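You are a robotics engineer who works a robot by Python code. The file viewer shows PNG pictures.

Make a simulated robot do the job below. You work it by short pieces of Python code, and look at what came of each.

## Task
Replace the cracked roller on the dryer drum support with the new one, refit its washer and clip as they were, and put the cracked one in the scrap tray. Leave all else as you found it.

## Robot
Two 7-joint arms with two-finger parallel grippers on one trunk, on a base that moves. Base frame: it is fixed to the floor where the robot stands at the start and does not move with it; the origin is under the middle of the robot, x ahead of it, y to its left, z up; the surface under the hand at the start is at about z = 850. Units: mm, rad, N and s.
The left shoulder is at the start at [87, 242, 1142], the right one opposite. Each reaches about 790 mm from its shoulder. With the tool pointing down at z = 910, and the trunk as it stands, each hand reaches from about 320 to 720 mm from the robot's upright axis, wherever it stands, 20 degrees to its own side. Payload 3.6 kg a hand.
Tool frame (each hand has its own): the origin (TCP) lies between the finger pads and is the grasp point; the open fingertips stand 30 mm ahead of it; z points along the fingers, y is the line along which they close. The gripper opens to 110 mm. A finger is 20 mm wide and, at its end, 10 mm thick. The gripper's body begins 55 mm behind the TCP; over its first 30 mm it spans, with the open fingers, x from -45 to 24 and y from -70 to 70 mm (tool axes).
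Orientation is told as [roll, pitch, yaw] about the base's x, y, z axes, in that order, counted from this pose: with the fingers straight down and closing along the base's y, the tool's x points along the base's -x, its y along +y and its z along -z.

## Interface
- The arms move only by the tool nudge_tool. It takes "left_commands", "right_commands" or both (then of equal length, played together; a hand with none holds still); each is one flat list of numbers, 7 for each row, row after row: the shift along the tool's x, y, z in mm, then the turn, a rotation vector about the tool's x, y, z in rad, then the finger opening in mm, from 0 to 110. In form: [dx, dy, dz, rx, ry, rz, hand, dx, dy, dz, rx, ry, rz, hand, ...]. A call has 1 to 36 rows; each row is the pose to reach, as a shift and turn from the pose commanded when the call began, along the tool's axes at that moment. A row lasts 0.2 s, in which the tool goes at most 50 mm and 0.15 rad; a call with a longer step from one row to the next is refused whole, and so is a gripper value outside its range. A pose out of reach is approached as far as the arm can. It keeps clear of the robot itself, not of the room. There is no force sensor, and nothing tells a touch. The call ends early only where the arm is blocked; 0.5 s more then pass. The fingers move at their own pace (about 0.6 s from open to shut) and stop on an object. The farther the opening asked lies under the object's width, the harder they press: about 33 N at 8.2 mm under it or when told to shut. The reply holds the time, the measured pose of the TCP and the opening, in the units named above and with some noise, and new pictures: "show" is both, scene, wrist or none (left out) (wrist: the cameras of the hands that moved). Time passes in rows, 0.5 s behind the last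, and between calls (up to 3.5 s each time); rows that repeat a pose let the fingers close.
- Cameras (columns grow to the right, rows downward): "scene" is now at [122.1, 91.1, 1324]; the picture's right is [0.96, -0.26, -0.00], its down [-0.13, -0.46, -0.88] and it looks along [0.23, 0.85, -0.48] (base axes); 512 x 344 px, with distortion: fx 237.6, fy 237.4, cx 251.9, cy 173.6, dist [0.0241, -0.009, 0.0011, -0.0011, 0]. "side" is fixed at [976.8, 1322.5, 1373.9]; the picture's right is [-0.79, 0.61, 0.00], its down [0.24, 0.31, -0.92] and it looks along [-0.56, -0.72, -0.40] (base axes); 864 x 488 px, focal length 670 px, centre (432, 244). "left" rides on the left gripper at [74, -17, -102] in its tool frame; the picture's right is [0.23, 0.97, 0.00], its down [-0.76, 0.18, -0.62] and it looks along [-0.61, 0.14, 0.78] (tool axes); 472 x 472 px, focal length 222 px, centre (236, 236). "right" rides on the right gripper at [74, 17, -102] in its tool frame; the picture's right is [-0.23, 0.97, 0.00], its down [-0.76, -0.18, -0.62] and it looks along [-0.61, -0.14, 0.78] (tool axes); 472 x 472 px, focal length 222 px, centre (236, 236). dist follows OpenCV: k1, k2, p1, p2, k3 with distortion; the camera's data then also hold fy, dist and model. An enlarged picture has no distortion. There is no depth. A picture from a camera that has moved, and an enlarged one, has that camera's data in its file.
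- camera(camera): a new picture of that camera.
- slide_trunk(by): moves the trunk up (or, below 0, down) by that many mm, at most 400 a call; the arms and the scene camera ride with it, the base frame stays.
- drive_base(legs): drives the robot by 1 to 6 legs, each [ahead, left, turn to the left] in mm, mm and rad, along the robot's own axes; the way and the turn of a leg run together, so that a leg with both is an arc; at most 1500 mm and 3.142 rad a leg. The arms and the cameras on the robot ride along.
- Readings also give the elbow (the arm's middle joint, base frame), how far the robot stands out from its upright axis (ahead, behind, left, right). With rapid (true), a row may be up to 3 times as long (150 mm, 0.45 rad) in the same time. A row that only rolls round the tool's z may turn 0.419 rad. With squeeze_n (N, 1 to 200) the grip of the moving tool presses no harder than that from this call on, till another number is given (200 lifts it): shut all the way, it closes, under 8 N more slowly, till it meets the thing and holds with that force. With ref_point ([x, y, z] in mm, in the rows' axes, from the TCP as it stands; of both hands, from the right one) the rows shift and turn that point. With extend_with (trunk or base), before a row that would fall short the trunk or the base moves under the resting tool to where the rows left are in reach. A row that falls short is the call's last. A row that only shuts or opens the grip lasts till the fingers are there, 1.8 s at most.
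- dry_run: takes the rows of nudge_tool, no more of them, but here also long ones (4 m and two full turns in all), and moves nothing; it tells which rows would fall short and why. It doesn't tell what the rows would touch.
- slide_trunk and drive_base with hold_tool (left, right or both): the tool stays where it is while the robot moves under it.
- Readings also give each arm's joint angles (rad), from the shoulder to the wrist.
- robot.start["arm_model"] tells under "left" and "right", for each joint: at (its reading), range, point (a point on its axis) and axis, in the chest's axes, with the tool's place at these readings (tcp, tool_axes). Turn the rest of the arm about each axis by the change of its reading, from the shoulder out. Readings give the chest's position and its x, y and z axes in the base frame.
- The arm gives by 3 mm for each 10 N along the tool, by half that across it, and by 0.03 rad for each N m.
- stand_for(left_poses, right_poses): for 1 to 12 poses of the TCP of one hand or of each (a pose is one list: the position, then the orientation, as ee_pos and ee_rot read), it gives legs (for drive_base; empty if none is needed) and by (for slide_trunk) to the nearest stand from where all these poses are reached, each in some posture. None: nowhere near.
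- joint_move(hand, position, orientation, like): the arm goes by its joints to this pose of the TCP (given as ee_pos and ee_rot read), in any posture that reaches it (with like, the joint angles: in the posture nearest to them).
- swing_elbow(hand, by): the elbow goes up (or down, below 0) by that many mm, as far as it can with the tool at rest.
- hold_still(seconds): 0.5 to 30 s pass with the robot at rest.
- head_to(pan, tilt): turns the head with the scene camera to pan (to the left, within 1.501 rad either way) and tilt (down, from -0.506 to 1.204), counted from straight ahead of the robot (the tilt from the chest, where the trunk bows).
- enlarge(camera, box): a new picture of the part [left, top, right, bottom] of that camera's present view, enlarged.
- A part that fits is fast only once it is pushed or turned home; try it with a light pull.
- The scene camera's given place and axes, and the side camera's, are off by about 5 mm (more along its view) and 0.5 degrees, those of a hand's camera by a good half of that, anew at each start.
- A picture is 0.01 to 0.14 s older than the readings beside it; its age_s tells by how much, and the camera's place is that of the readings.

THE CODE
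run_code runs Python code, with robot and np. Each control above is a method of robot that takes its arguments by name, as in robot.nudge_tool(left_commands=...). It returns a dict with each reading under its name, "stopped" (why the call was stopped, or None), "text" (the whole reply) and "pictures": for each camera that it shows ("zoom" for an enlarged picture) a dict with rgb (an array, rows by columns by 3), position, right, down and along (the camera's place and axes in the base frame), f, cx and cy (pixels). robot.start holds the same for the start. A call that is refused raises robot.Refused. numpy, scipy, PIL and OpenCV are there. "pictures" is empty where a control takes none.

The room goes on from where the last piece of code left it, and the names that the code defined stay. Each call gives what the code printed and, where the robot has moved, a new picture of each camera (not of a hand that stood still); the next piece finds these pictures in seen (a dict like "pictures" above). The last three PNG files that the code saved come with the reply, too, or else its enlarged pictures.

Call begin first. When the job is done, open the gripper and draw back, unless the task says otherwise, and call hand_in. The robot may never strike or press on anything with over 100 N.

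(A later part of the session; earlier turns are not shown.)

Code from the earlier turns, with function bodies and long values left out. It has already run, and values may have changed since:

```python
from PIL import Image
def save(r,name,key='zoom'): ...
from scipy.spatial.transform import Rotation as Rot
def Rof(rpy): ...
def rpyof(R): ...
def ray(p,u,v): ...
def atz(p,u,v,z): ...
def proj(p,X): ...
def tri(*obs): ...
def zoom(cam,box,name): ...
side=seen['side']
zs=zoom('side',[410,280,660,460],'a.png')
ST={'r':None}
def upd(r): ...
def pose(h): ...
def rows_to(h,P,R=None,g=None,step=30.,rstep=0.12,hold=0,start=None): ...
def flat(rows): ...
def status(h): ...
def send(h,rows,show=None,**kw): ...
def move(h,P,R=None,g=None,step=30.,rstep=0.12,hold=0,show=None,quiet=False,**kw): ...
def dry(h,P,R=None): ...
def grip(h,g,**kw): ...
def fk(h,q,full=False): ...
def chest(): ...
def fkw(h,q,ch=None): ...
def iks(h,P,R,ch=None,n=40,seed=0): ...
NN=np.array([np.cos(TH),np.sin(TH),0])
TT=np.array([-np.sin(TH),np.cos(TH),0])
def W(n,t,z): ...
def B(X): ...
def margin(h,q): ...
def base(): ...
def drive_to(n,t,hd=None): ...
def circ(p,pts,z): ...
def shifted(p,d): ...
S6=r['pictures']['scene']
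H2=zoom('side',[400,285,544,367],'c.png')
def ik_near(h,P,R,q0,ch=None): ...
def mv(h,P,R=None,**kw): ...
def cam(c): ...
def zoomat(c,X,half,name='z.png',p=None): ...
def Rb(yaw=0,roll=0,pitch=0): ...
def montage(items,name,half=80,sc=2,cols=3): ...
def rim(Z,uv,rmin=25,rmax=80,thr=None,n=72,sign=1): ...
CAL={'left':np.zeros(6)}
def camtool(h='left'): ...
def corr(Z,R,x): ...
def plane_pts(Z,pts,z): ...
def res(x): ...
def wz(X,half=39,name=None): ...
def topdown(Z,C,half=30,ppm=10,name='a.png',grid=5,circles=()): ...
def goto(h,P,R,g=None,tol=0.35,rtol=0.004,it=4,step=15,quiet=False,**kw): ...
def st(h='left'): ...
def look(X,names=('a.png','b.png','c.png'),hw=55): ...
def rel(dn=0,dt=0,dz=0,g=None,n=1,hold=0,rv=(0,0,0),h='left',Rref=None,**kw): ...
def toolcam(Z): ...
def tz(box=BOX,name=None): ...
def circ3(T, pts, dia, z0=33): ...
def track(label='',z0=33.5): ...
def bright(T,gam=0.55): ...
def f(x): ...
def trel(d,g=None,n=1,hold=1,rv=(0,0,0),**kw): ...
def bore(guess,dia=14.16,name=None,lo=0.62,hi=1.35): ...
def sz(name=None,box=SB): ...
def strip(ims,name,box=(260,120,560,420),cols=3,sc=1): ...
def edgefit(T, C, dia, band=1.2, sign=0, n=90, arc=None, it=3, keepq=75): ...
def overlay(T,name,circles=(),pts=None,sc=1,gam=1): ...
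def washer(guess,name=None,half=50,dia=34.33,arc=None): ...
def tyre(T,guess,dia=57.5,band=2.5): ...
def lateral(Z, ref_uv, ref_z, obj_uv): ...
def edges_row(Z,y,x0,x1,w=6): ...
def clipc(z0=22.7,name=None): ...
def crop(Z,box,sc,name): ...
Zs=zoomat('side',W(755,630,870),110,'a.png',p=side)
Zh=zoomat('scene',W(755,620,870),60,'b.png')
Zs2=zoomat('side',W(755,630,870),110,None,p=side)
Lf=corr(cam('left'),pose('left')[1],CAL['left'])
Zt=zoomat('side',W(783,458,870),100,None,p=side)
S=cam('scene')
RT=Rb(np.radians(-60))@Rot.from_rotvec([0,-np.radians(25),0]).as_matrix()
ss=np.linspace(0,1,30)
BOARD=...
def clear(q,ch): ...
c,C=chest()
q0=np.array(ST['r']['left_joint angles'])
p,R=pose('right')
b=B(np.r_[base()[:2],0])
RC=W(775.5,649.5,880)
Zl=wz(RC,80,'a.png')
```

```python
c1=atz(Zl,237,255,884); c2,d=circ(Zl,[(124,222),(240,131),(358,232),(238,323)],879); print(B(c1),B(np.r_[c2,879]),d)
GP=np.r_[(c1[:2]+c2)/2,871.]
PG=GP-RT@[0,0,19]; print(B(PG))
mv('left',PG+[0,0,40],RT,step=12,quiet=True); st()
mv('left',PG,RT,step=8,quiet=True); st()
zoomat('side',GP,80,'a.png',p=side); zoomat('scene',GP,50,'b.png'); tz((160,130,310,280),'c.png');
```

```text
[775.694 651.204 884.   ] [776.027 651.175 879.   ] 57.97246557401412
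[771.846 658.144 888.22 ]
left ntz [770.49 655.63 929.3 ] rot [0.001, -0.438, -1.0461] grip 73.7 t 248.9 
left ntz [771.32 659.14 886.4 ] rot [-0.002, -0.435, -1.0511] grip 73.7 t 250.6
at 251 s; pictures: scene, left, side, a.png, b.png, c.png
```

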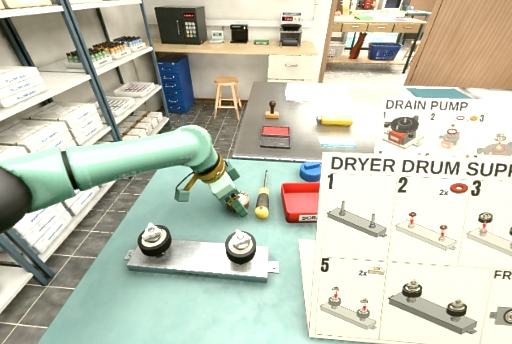

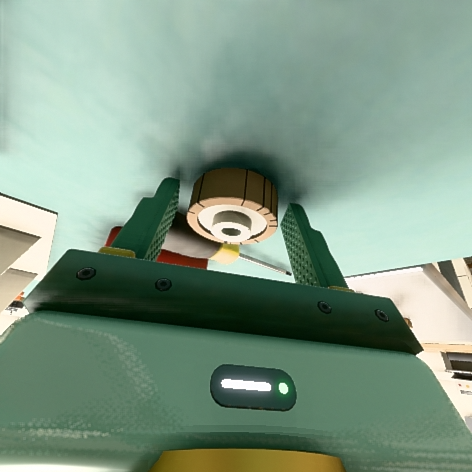

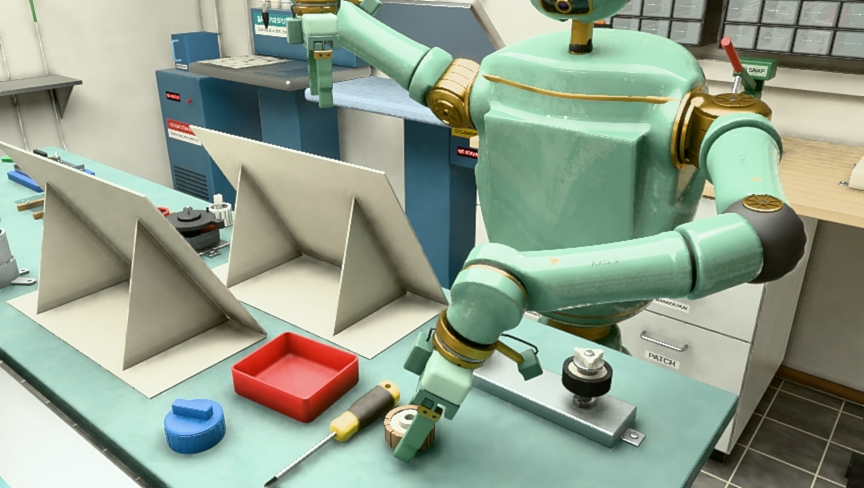

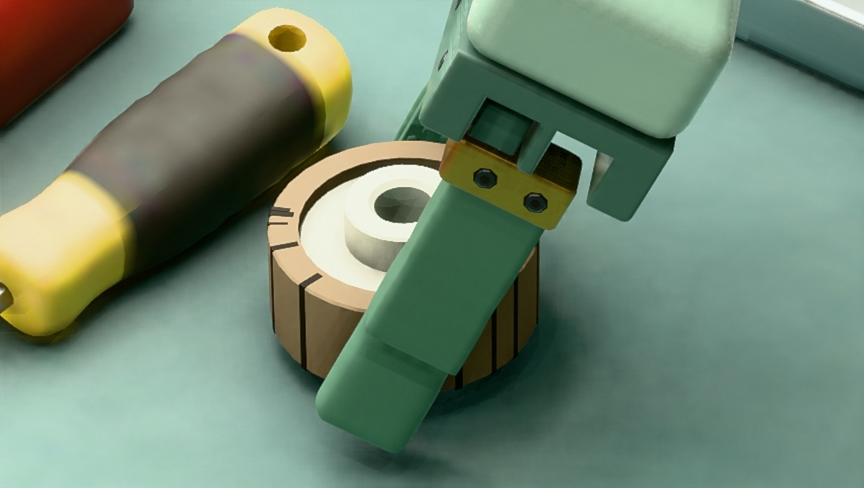

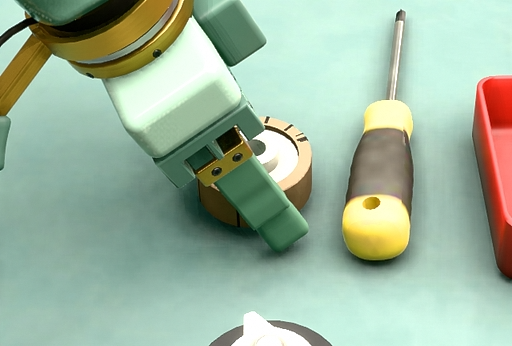

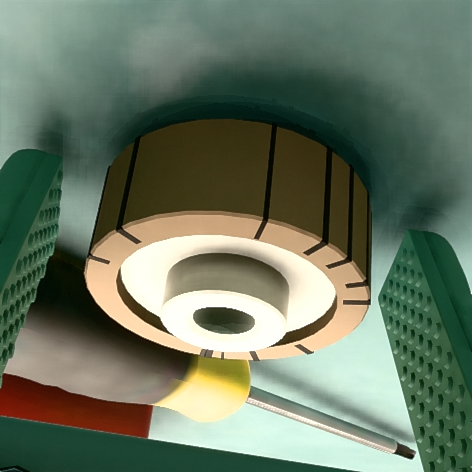

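```python
grip('left',40,squeeze_n=25); st(); PG=pose('left')[0]
mv('left',PG+[0,0,70],RT,step=14,quiet=True); st()
mv('left',W(783,545,957),RT,step=18,quiet=True); st()
print(ST['r']['left_joint angles'],clear(np.array(ST['r']['left_joint angles']),chest()))
Lf=corr(cam('left'),pose('left')[1],CAL['left'])
Zh=zoomat('scene',W(790,500,900),60,'a.png'); Zl=wz(W(790,470,880),110,'b.png')
```

```text
left [599.5, 819.0, 886.7] [0.0, -0.435, -0.819] grip 57.5 t 251.6 stopped None
left ntz [771.83 659.12 886.7 ] rot [0.0, -0.435, -1.0511] grip 57.5 t 251.6 
left ntz [773.54 658.51 956.9 ] rot [-0.001, -0.436, -1.0531] grip 57.6 t 253.2 
left ntz [782.36 545.45 957.8 ] rot [0.0, -0.444, -1.0431] grip 57.6 t 255.2 
[1.775, 0.178, -1.607, 1.122, 2.007, -1.299, 0.246] [348. 279. 150. 146.]
at 255 s; pictures: scene, left, side, a.png, b.png
```

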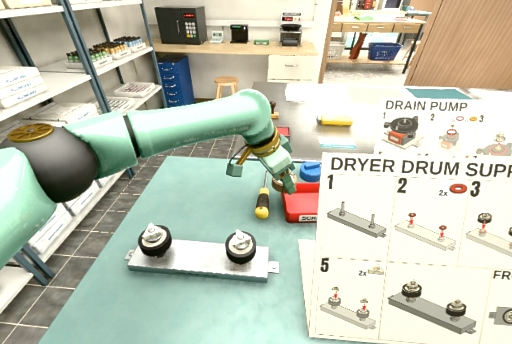

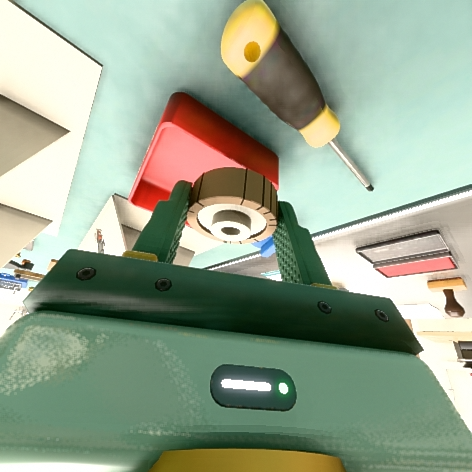

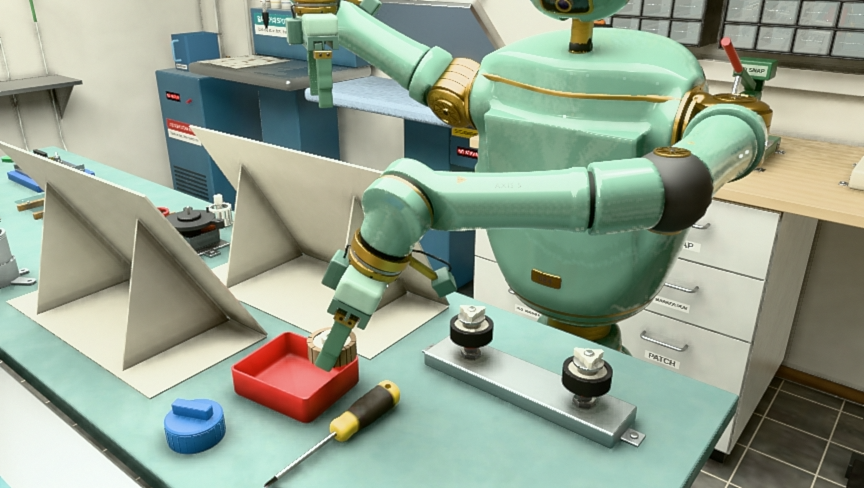

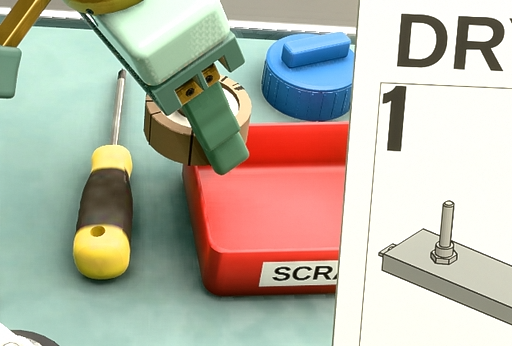

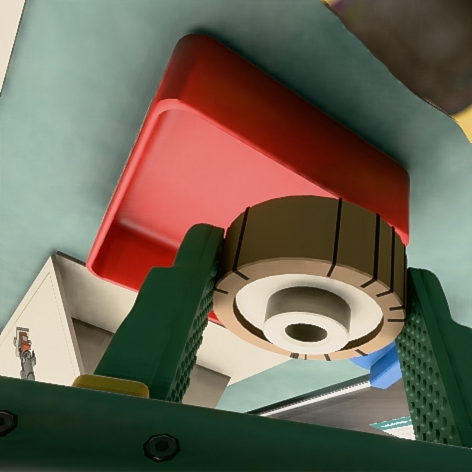

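```python
for nm,(a,b) in dict(nearL=((160,101),(683,190)),nearR=((88,270),(384,88)),farL=((409,240),(458,374))).items():
    X,e=tri((Zl,*a),(Zt,*b)); print(nm,B(X),np.round(e,1))
for z in (886,890):
    Q=[B(atz(Zt,*uv,z)) for uv in [(384,84),(690,190),(458,380),(133,242)]]; print(z,np.mean(Q,0),B(atz(Zl,160,101,z)),B(atz(Zl,88,270,z)))
print('foot',B(atz(Zl,192,35,850)),B(atz(Zl,409,172,850)),B(atz(Zt,688,300,850)),B(atz(Zt,462,482,850)),B(atz(Zt,152,350,850)))
```

```text
nearL [730.168 516.209 885.519] [1.5 1.5]
nearR [746.52  394.964 884.803] [0. 0.]
farL [836.265 534.149 887.075] [1.3 1.3]
886 [790.824 462.764 886.   ] [729.728 518.642 886.   ] [746.194 397.178 886.   ]
890 [794.629 467.679 890.   ] [729.138 522.17  890.   ] [745.114 404.315 890.   ]
foot [731.629 520.549 850.   ] [833.18  536.974 850.   ] [734.143 518.714 850.   ] [836.449 530.692 850.   ] [853.504 411.307 850.   ]
at 255 s; pictures: none, as the robot has not moved
```

```python
mv('left',W(788,475,957),RT,step=14,quiet=True); st()
print(ST['r']['left_joint angles'],clear(np.array(ST['r']['left_joint angles']),chest()))
mv('left',W(788,475,922),RT,step=8,quiet=True); st()
zoomat('side',W(790,465,890),100,'a.png',p=side); zoomat('scene',W(790,500,900),60,'b.png'); tz((110,80,360,330),'c.png');
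```

```text
left ntz [787.58 475.37 956.6 ] rot [0.001, -0.432, -1.0451] grip 57.6 t 256.9 
[1.758, -0.079, -1.58, 0.819, 2.012, -1.333, 0.208] [273. 202. 106. 109.]
left ntz [788.16 475.64 921.7 ] rot [0.001, -0.432, -1.0451] grip 57.6 t 258.8
at 259 s; pictures: scene, left, side, a.png, b.png, c.png
```

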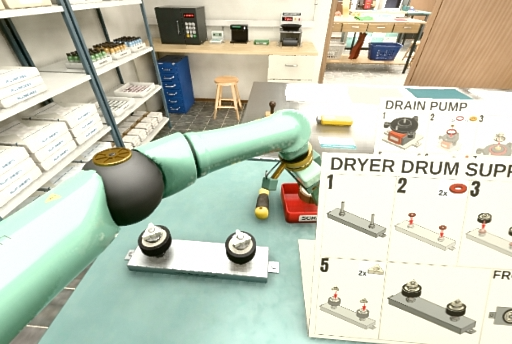

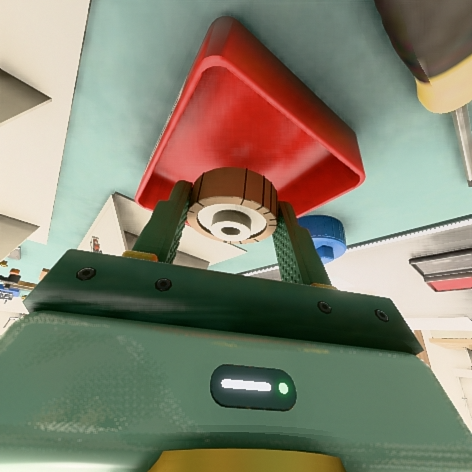

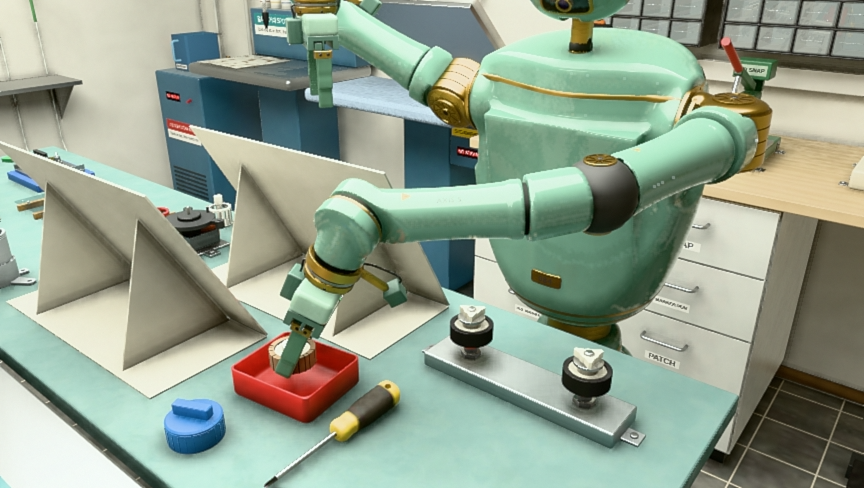

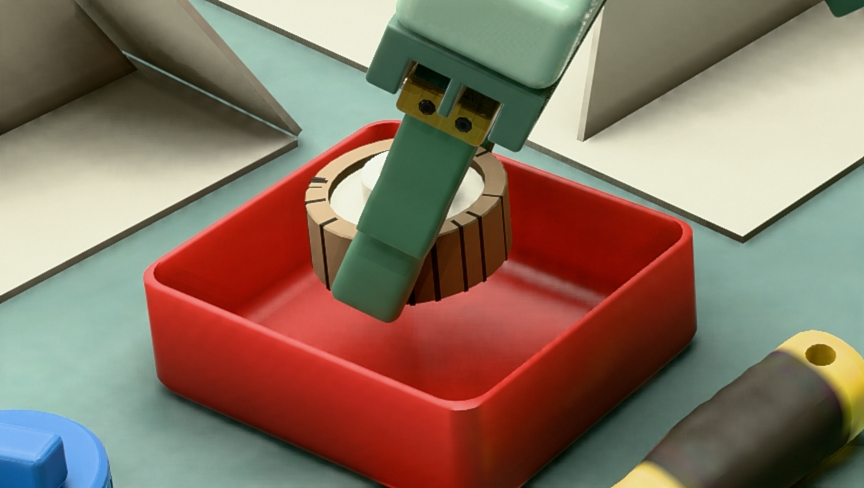

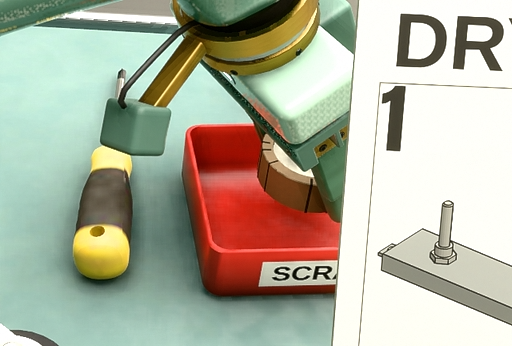

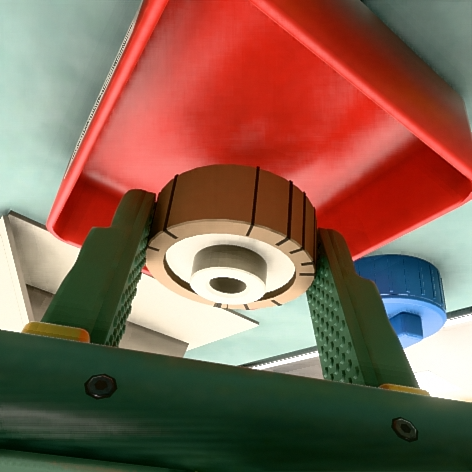

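```python
Lf=corr(cam('left'),pose('left')[1],CAL['left']); P,R=pose('left')
print('near wall',[B(atz(Lf,*uv,886))[:2] for uv in [(200,72),(141,196)]],'far wall',[B(atz(Lf,*uv,886))[:2] for uv in [(357,186),(297,214)]])
for pt_ in([10,-46.5,7],[-10,-46.5,7],[10,-41.5,30],[-10,41.5,30],[10,41.5,30],[-10,46.5,7]): print(pt_,B(P+R@pt_))
```

```text
near wall [array([732.439, 512.527]), array([747.38 , 407.289])] far wall [array([841.058, 528.387]), array([843.645, 482.09 ])]
[10, -46.5, 7] [744.868 457.615 911.114]
[-10, -46.5, 7] [753.982 441.904 919.488]
[10, -41.5, 30] [754.044 451.807 890.232]
[-10, 41.5, 30] [834.934 477.775 898.681]
[10, 41.5, 30] [825.821 493.486 890.307]
[-10, 46.5, 7] [834.406 488.604 919.572]
at 259 s; pictures: none, as the robot has not moved
```

```python
rel(dn=2.3,dz=-8,n=2,Rref=RT); st()
rel(dz=-19,n=4,hold=1,Rref=RT); st()
u,v=proj(side,W(790,465,880)); SB7=(int(u-80),int(v-45),int(u+80),int(v+45))
ims=[sz(box=SB7)]
for k in range(3):
    rel(dz=-2,hold=1,Rref=RT); st(); ims.append(sz(box=SB7))
strip(ims,'a.png',box=(200,60,700,440),cols=2)
```

```text
left ntz [790.76 475.33 915.  ] rot [0.003, -0.434, -1.0451] grip 57.6 t 259.5 
left ntz [792.95 475.02 895.8 ] rot [0.004, -0.434, -1.0451] grip 57.6 t 260.6 
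left ntz [791.33 476.02 893.3 ] rot [0.003, -0.434, -1.0451] grip 57.6 t 261.1 
left ntz [791.15 475.24 890.9 ] rot [0.002, -0.432, -1.0441] grip 57.6 t 261.8 
left ntz [791.37 475.29 890.8 ] rot [0.002, -0.434, -1.0441] grip 57.6 t 262.2
at 262 s; pictures: scene, left, side, a.png
```

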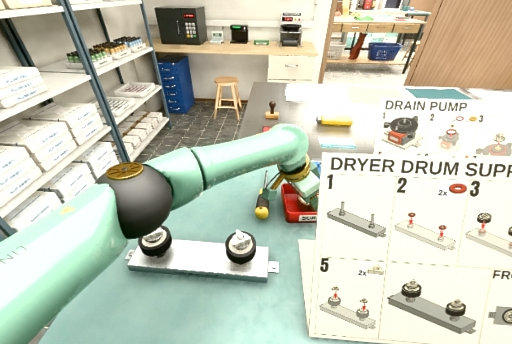

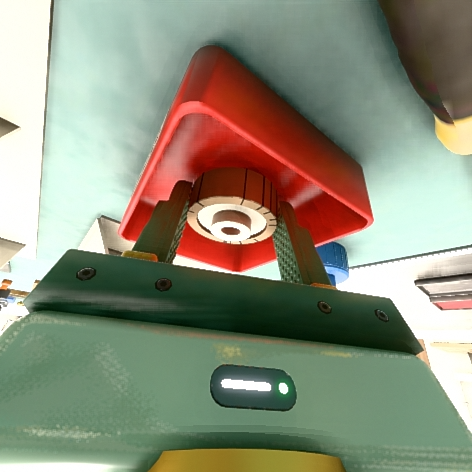

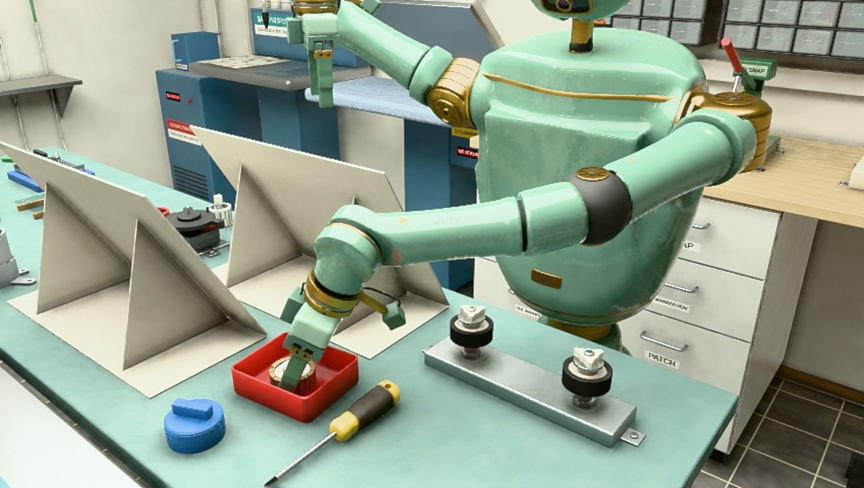

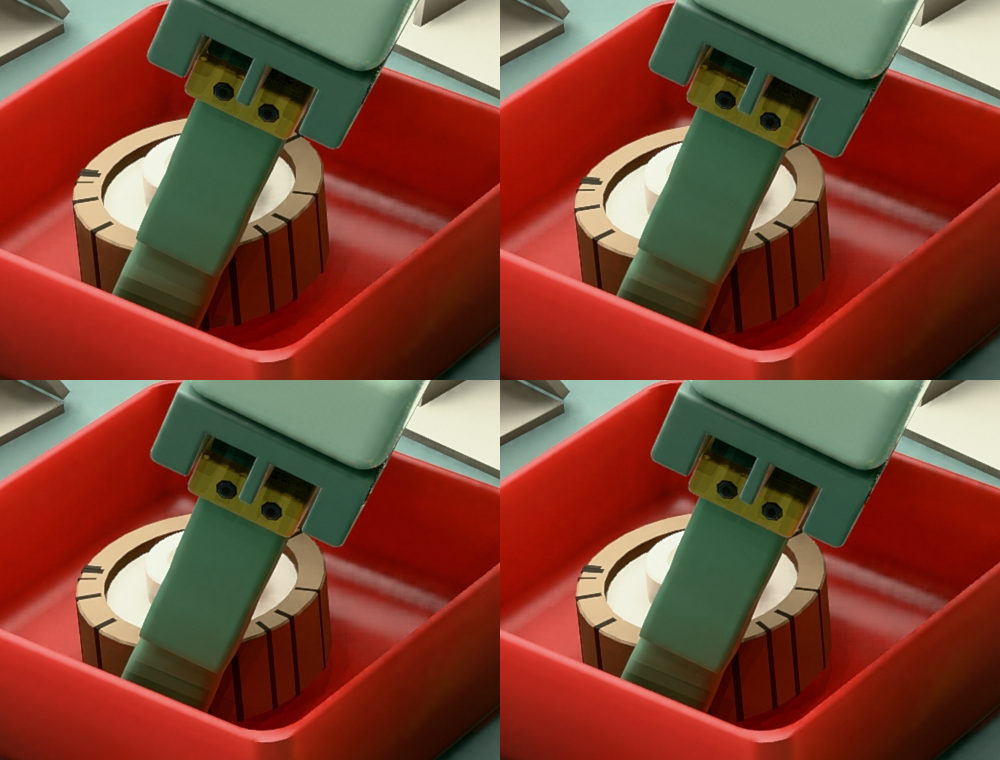

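```python
rel(dz=1.5,hold=1,Rref=RT)
rel(g=63.5,hold=2,squeeze_n=200); st()
rel(dz=20,n=4,Rref=RT); st(); a=sz(box=SB7)
rel(dz=45,n=4,Rref=RT); st(); b=sz(box=SB7)
mv('left',W(775,660,1010),RT,step=20,quiet=True); st()
mv('left',W(640,800,1080),Rb(-0.3),step=25,g=110,quiet=True); st()
strip([a,b],'a.png',box=(100,0,760,488),cols=2)
zoomat('side',W(790,465,880),110,'b.png',p=side)
```

```text
left ntz [792.27 475.18 890.6 ] rot [0.004, -0.434, -1.0441] grip 63.1 t 263.7 
left ntz [790.63 474.34 910.7 ] rot [0.002, -0.434, -1.0441] grip 63.1 t 264.8 
left ntz [790.58 474.56 956.2 ] rot [0.004, -0.434, -1.0441] grip 63.1 t 266.0 
left ntz [ 776.83  662.46 1008.7 ] rot [-0.001, -0.435, -1.0501] grip 63.1 t 268.6 
left ntz [ 640.89  799.82 1080.1 ] rot [0.0, -0.006, -0.2961] grip 109.8 t 270.8
at 271 s; pictures: scene, left, side, a.png, b.png
```

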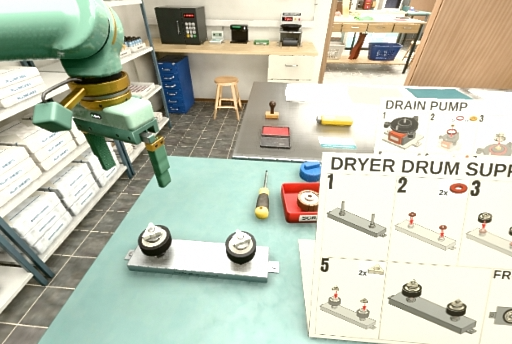

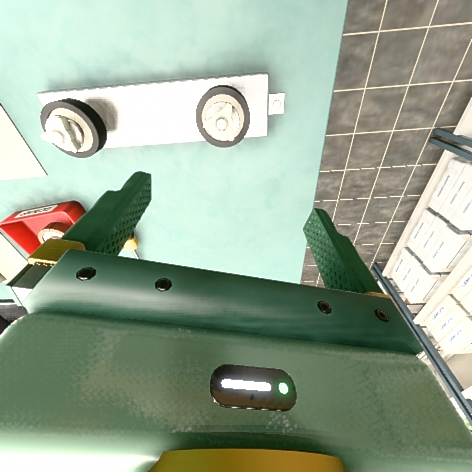

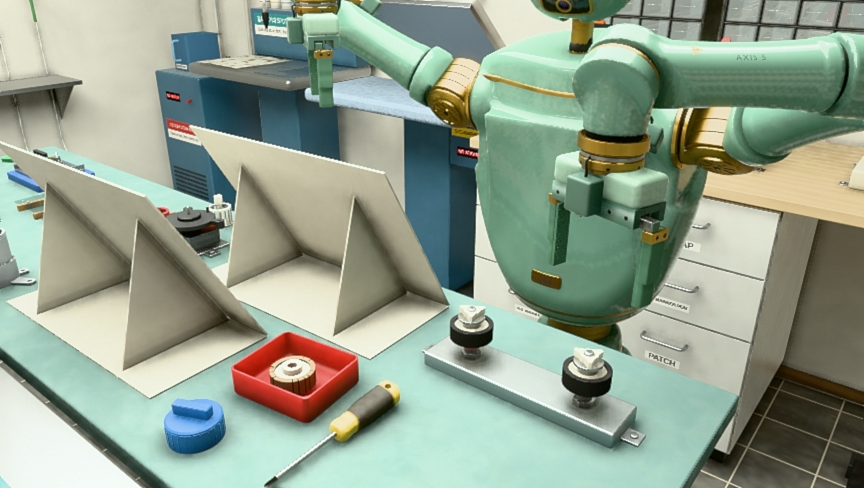

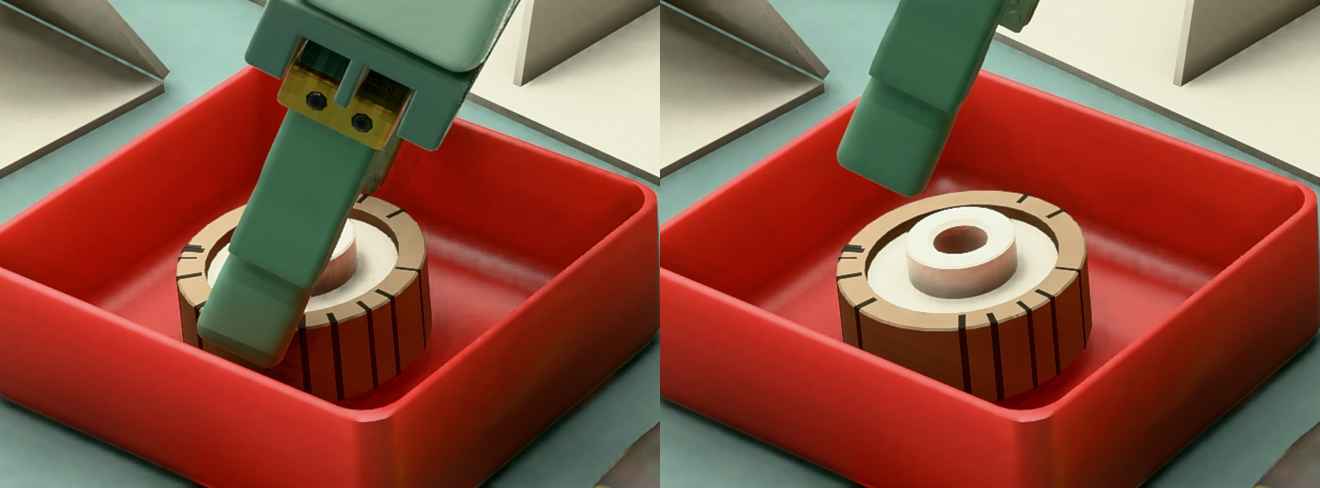

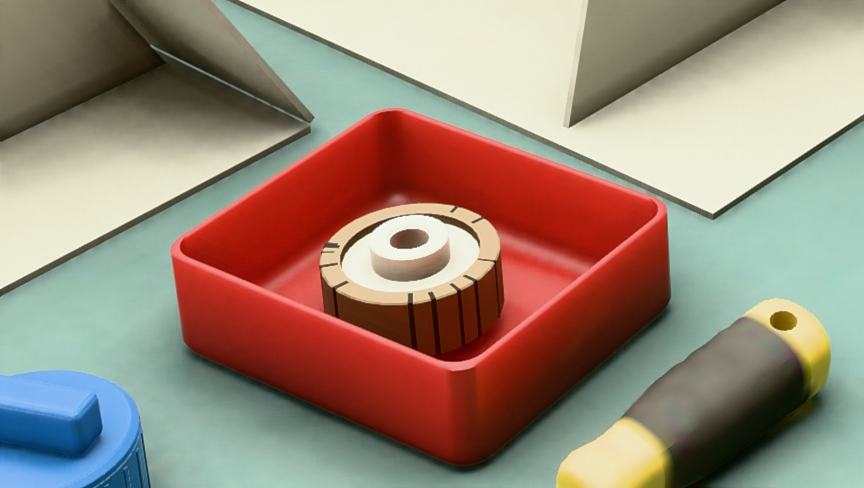

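```python
grip('right',110,squeeze_n=200)
r=drive_to(30,562,hd=base()[2])
upd(robot.hold_still(seconds=3))
F1=sz(None,(400,285,544,367)); F2=sz(None,(410,280,660,460))
M=Image.new('RGB',(1728,976))
for i,Z in enumerate((H2,F1,zs,F2)): M.paste(Image.fromarray(np.asarray(Z['rgb']).astype(np.uint8)),((i%2)*864,(i//2)*488))
M.resize((1296,732)).save('a.png')
s0=np.asarray(robot.start['pictures']['side']['rgb'],float); s1=np.asarray(cam('side')['rgb'],float)
Image.fromarray(np.clip(np.abs(s0-s1)*3,0,255).astype(np.uint8)).save('b.png')
r=upd(robot.head_to(pan=-0.9,tilt=0.55)); zoom('scene',[200,90,480,280],'c.png');
```

```text
right [459.4, 379.2, 1191.0] [-0.008, -0.001, -0.364] grip 109.9 t 271.5 stopped None
time_s: 272.8
left_ee_pos: [328.3, 899.3, 1079.4]
left_ee_rot: [-0.002, -0.002, -0.067]
left_grip_width: 109.8
left_joint angles: [2.363, 0.791, -1.941, 1.766, 2.594, -1.901, 1.204]
left_elbow: [84.2, 1054.0, 1261.0]
right_ee_pos: [348.7, 353.5, 1189.7]
right_ee_rot: [-0.008, 0.002, -0.365]
right_grip_width: 109.9
right_joint angles: [2.752, 1.033, -1.937, 1.934, -1.84, 2.384, -2.538]
right_elbow: [213.7, 116.4, 1282.7]
trunk travel left (down, up): [-251.0, 512.0]
robot x, y, heading: [-96.6, 551.5, 0.239]
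stands out: [550.0, 305.0, 519.0, 569.0]
chest position: [-27.6, 569.7, 1137.1]
chest axes: [[0.9531, 0.2301, -0.1968], [-0.2347, 0.9721, 0.0001], [0.1913, 0.0461, 0.9805]]
head pan, tilt: [0.099, 0.649]
at 277 s; pictures: scene, right, left, side, a.png, b.png, c.png
```

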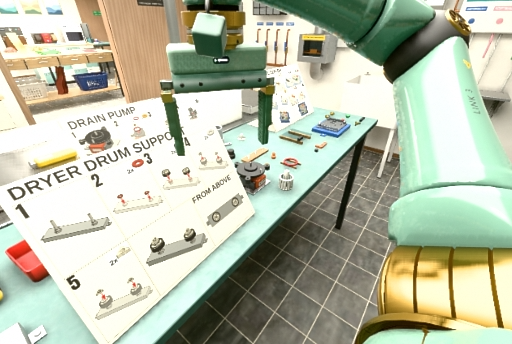

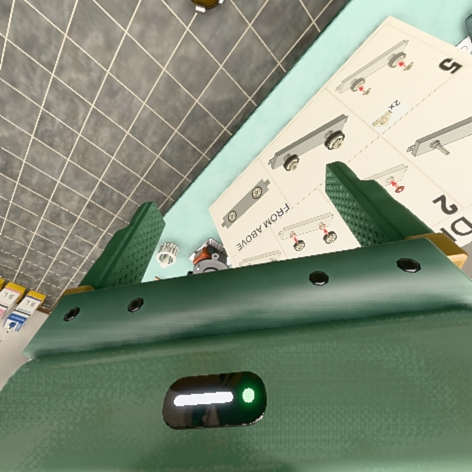

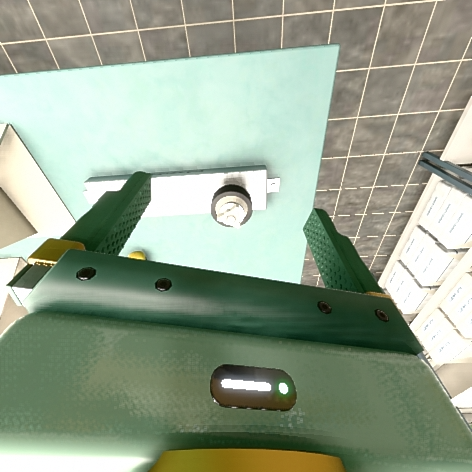

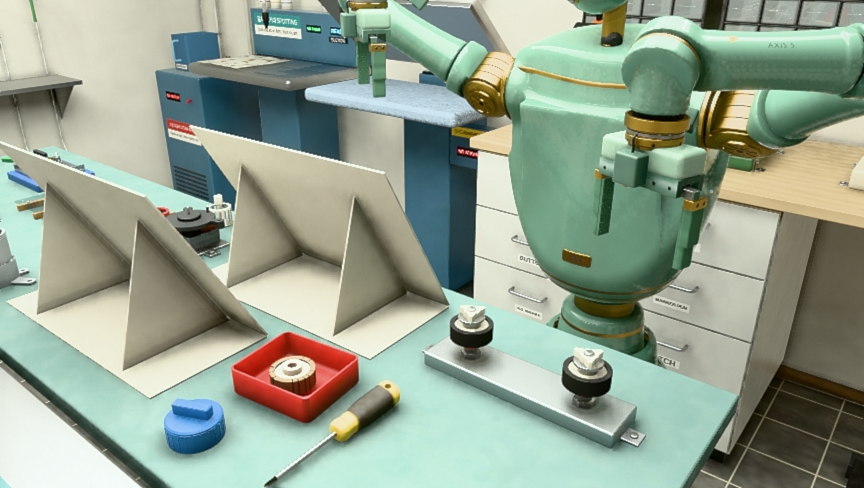

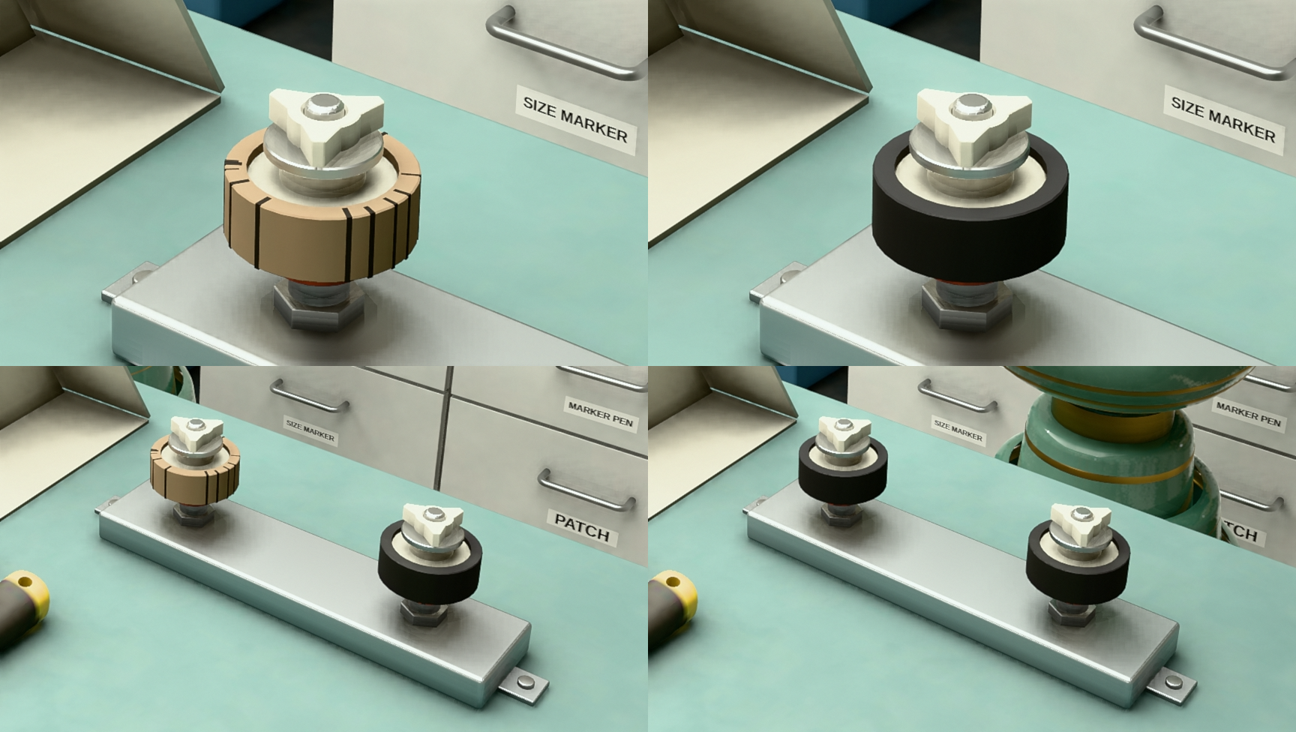

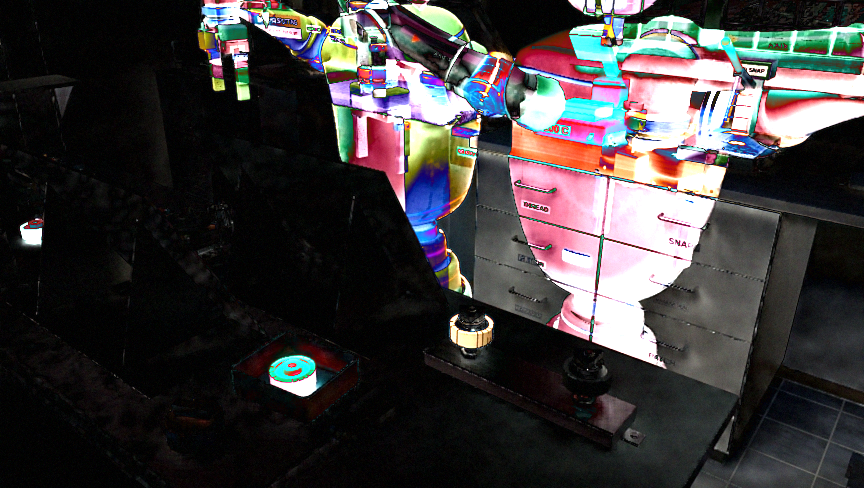

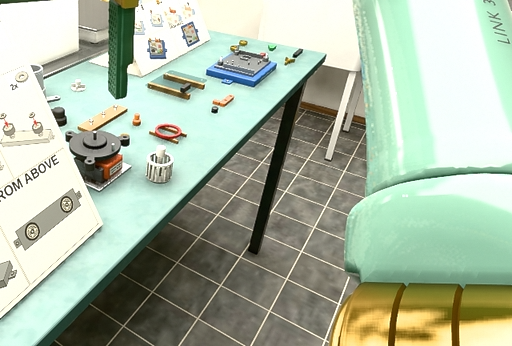

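Request:
hand_in()

```text
Handed in.
```

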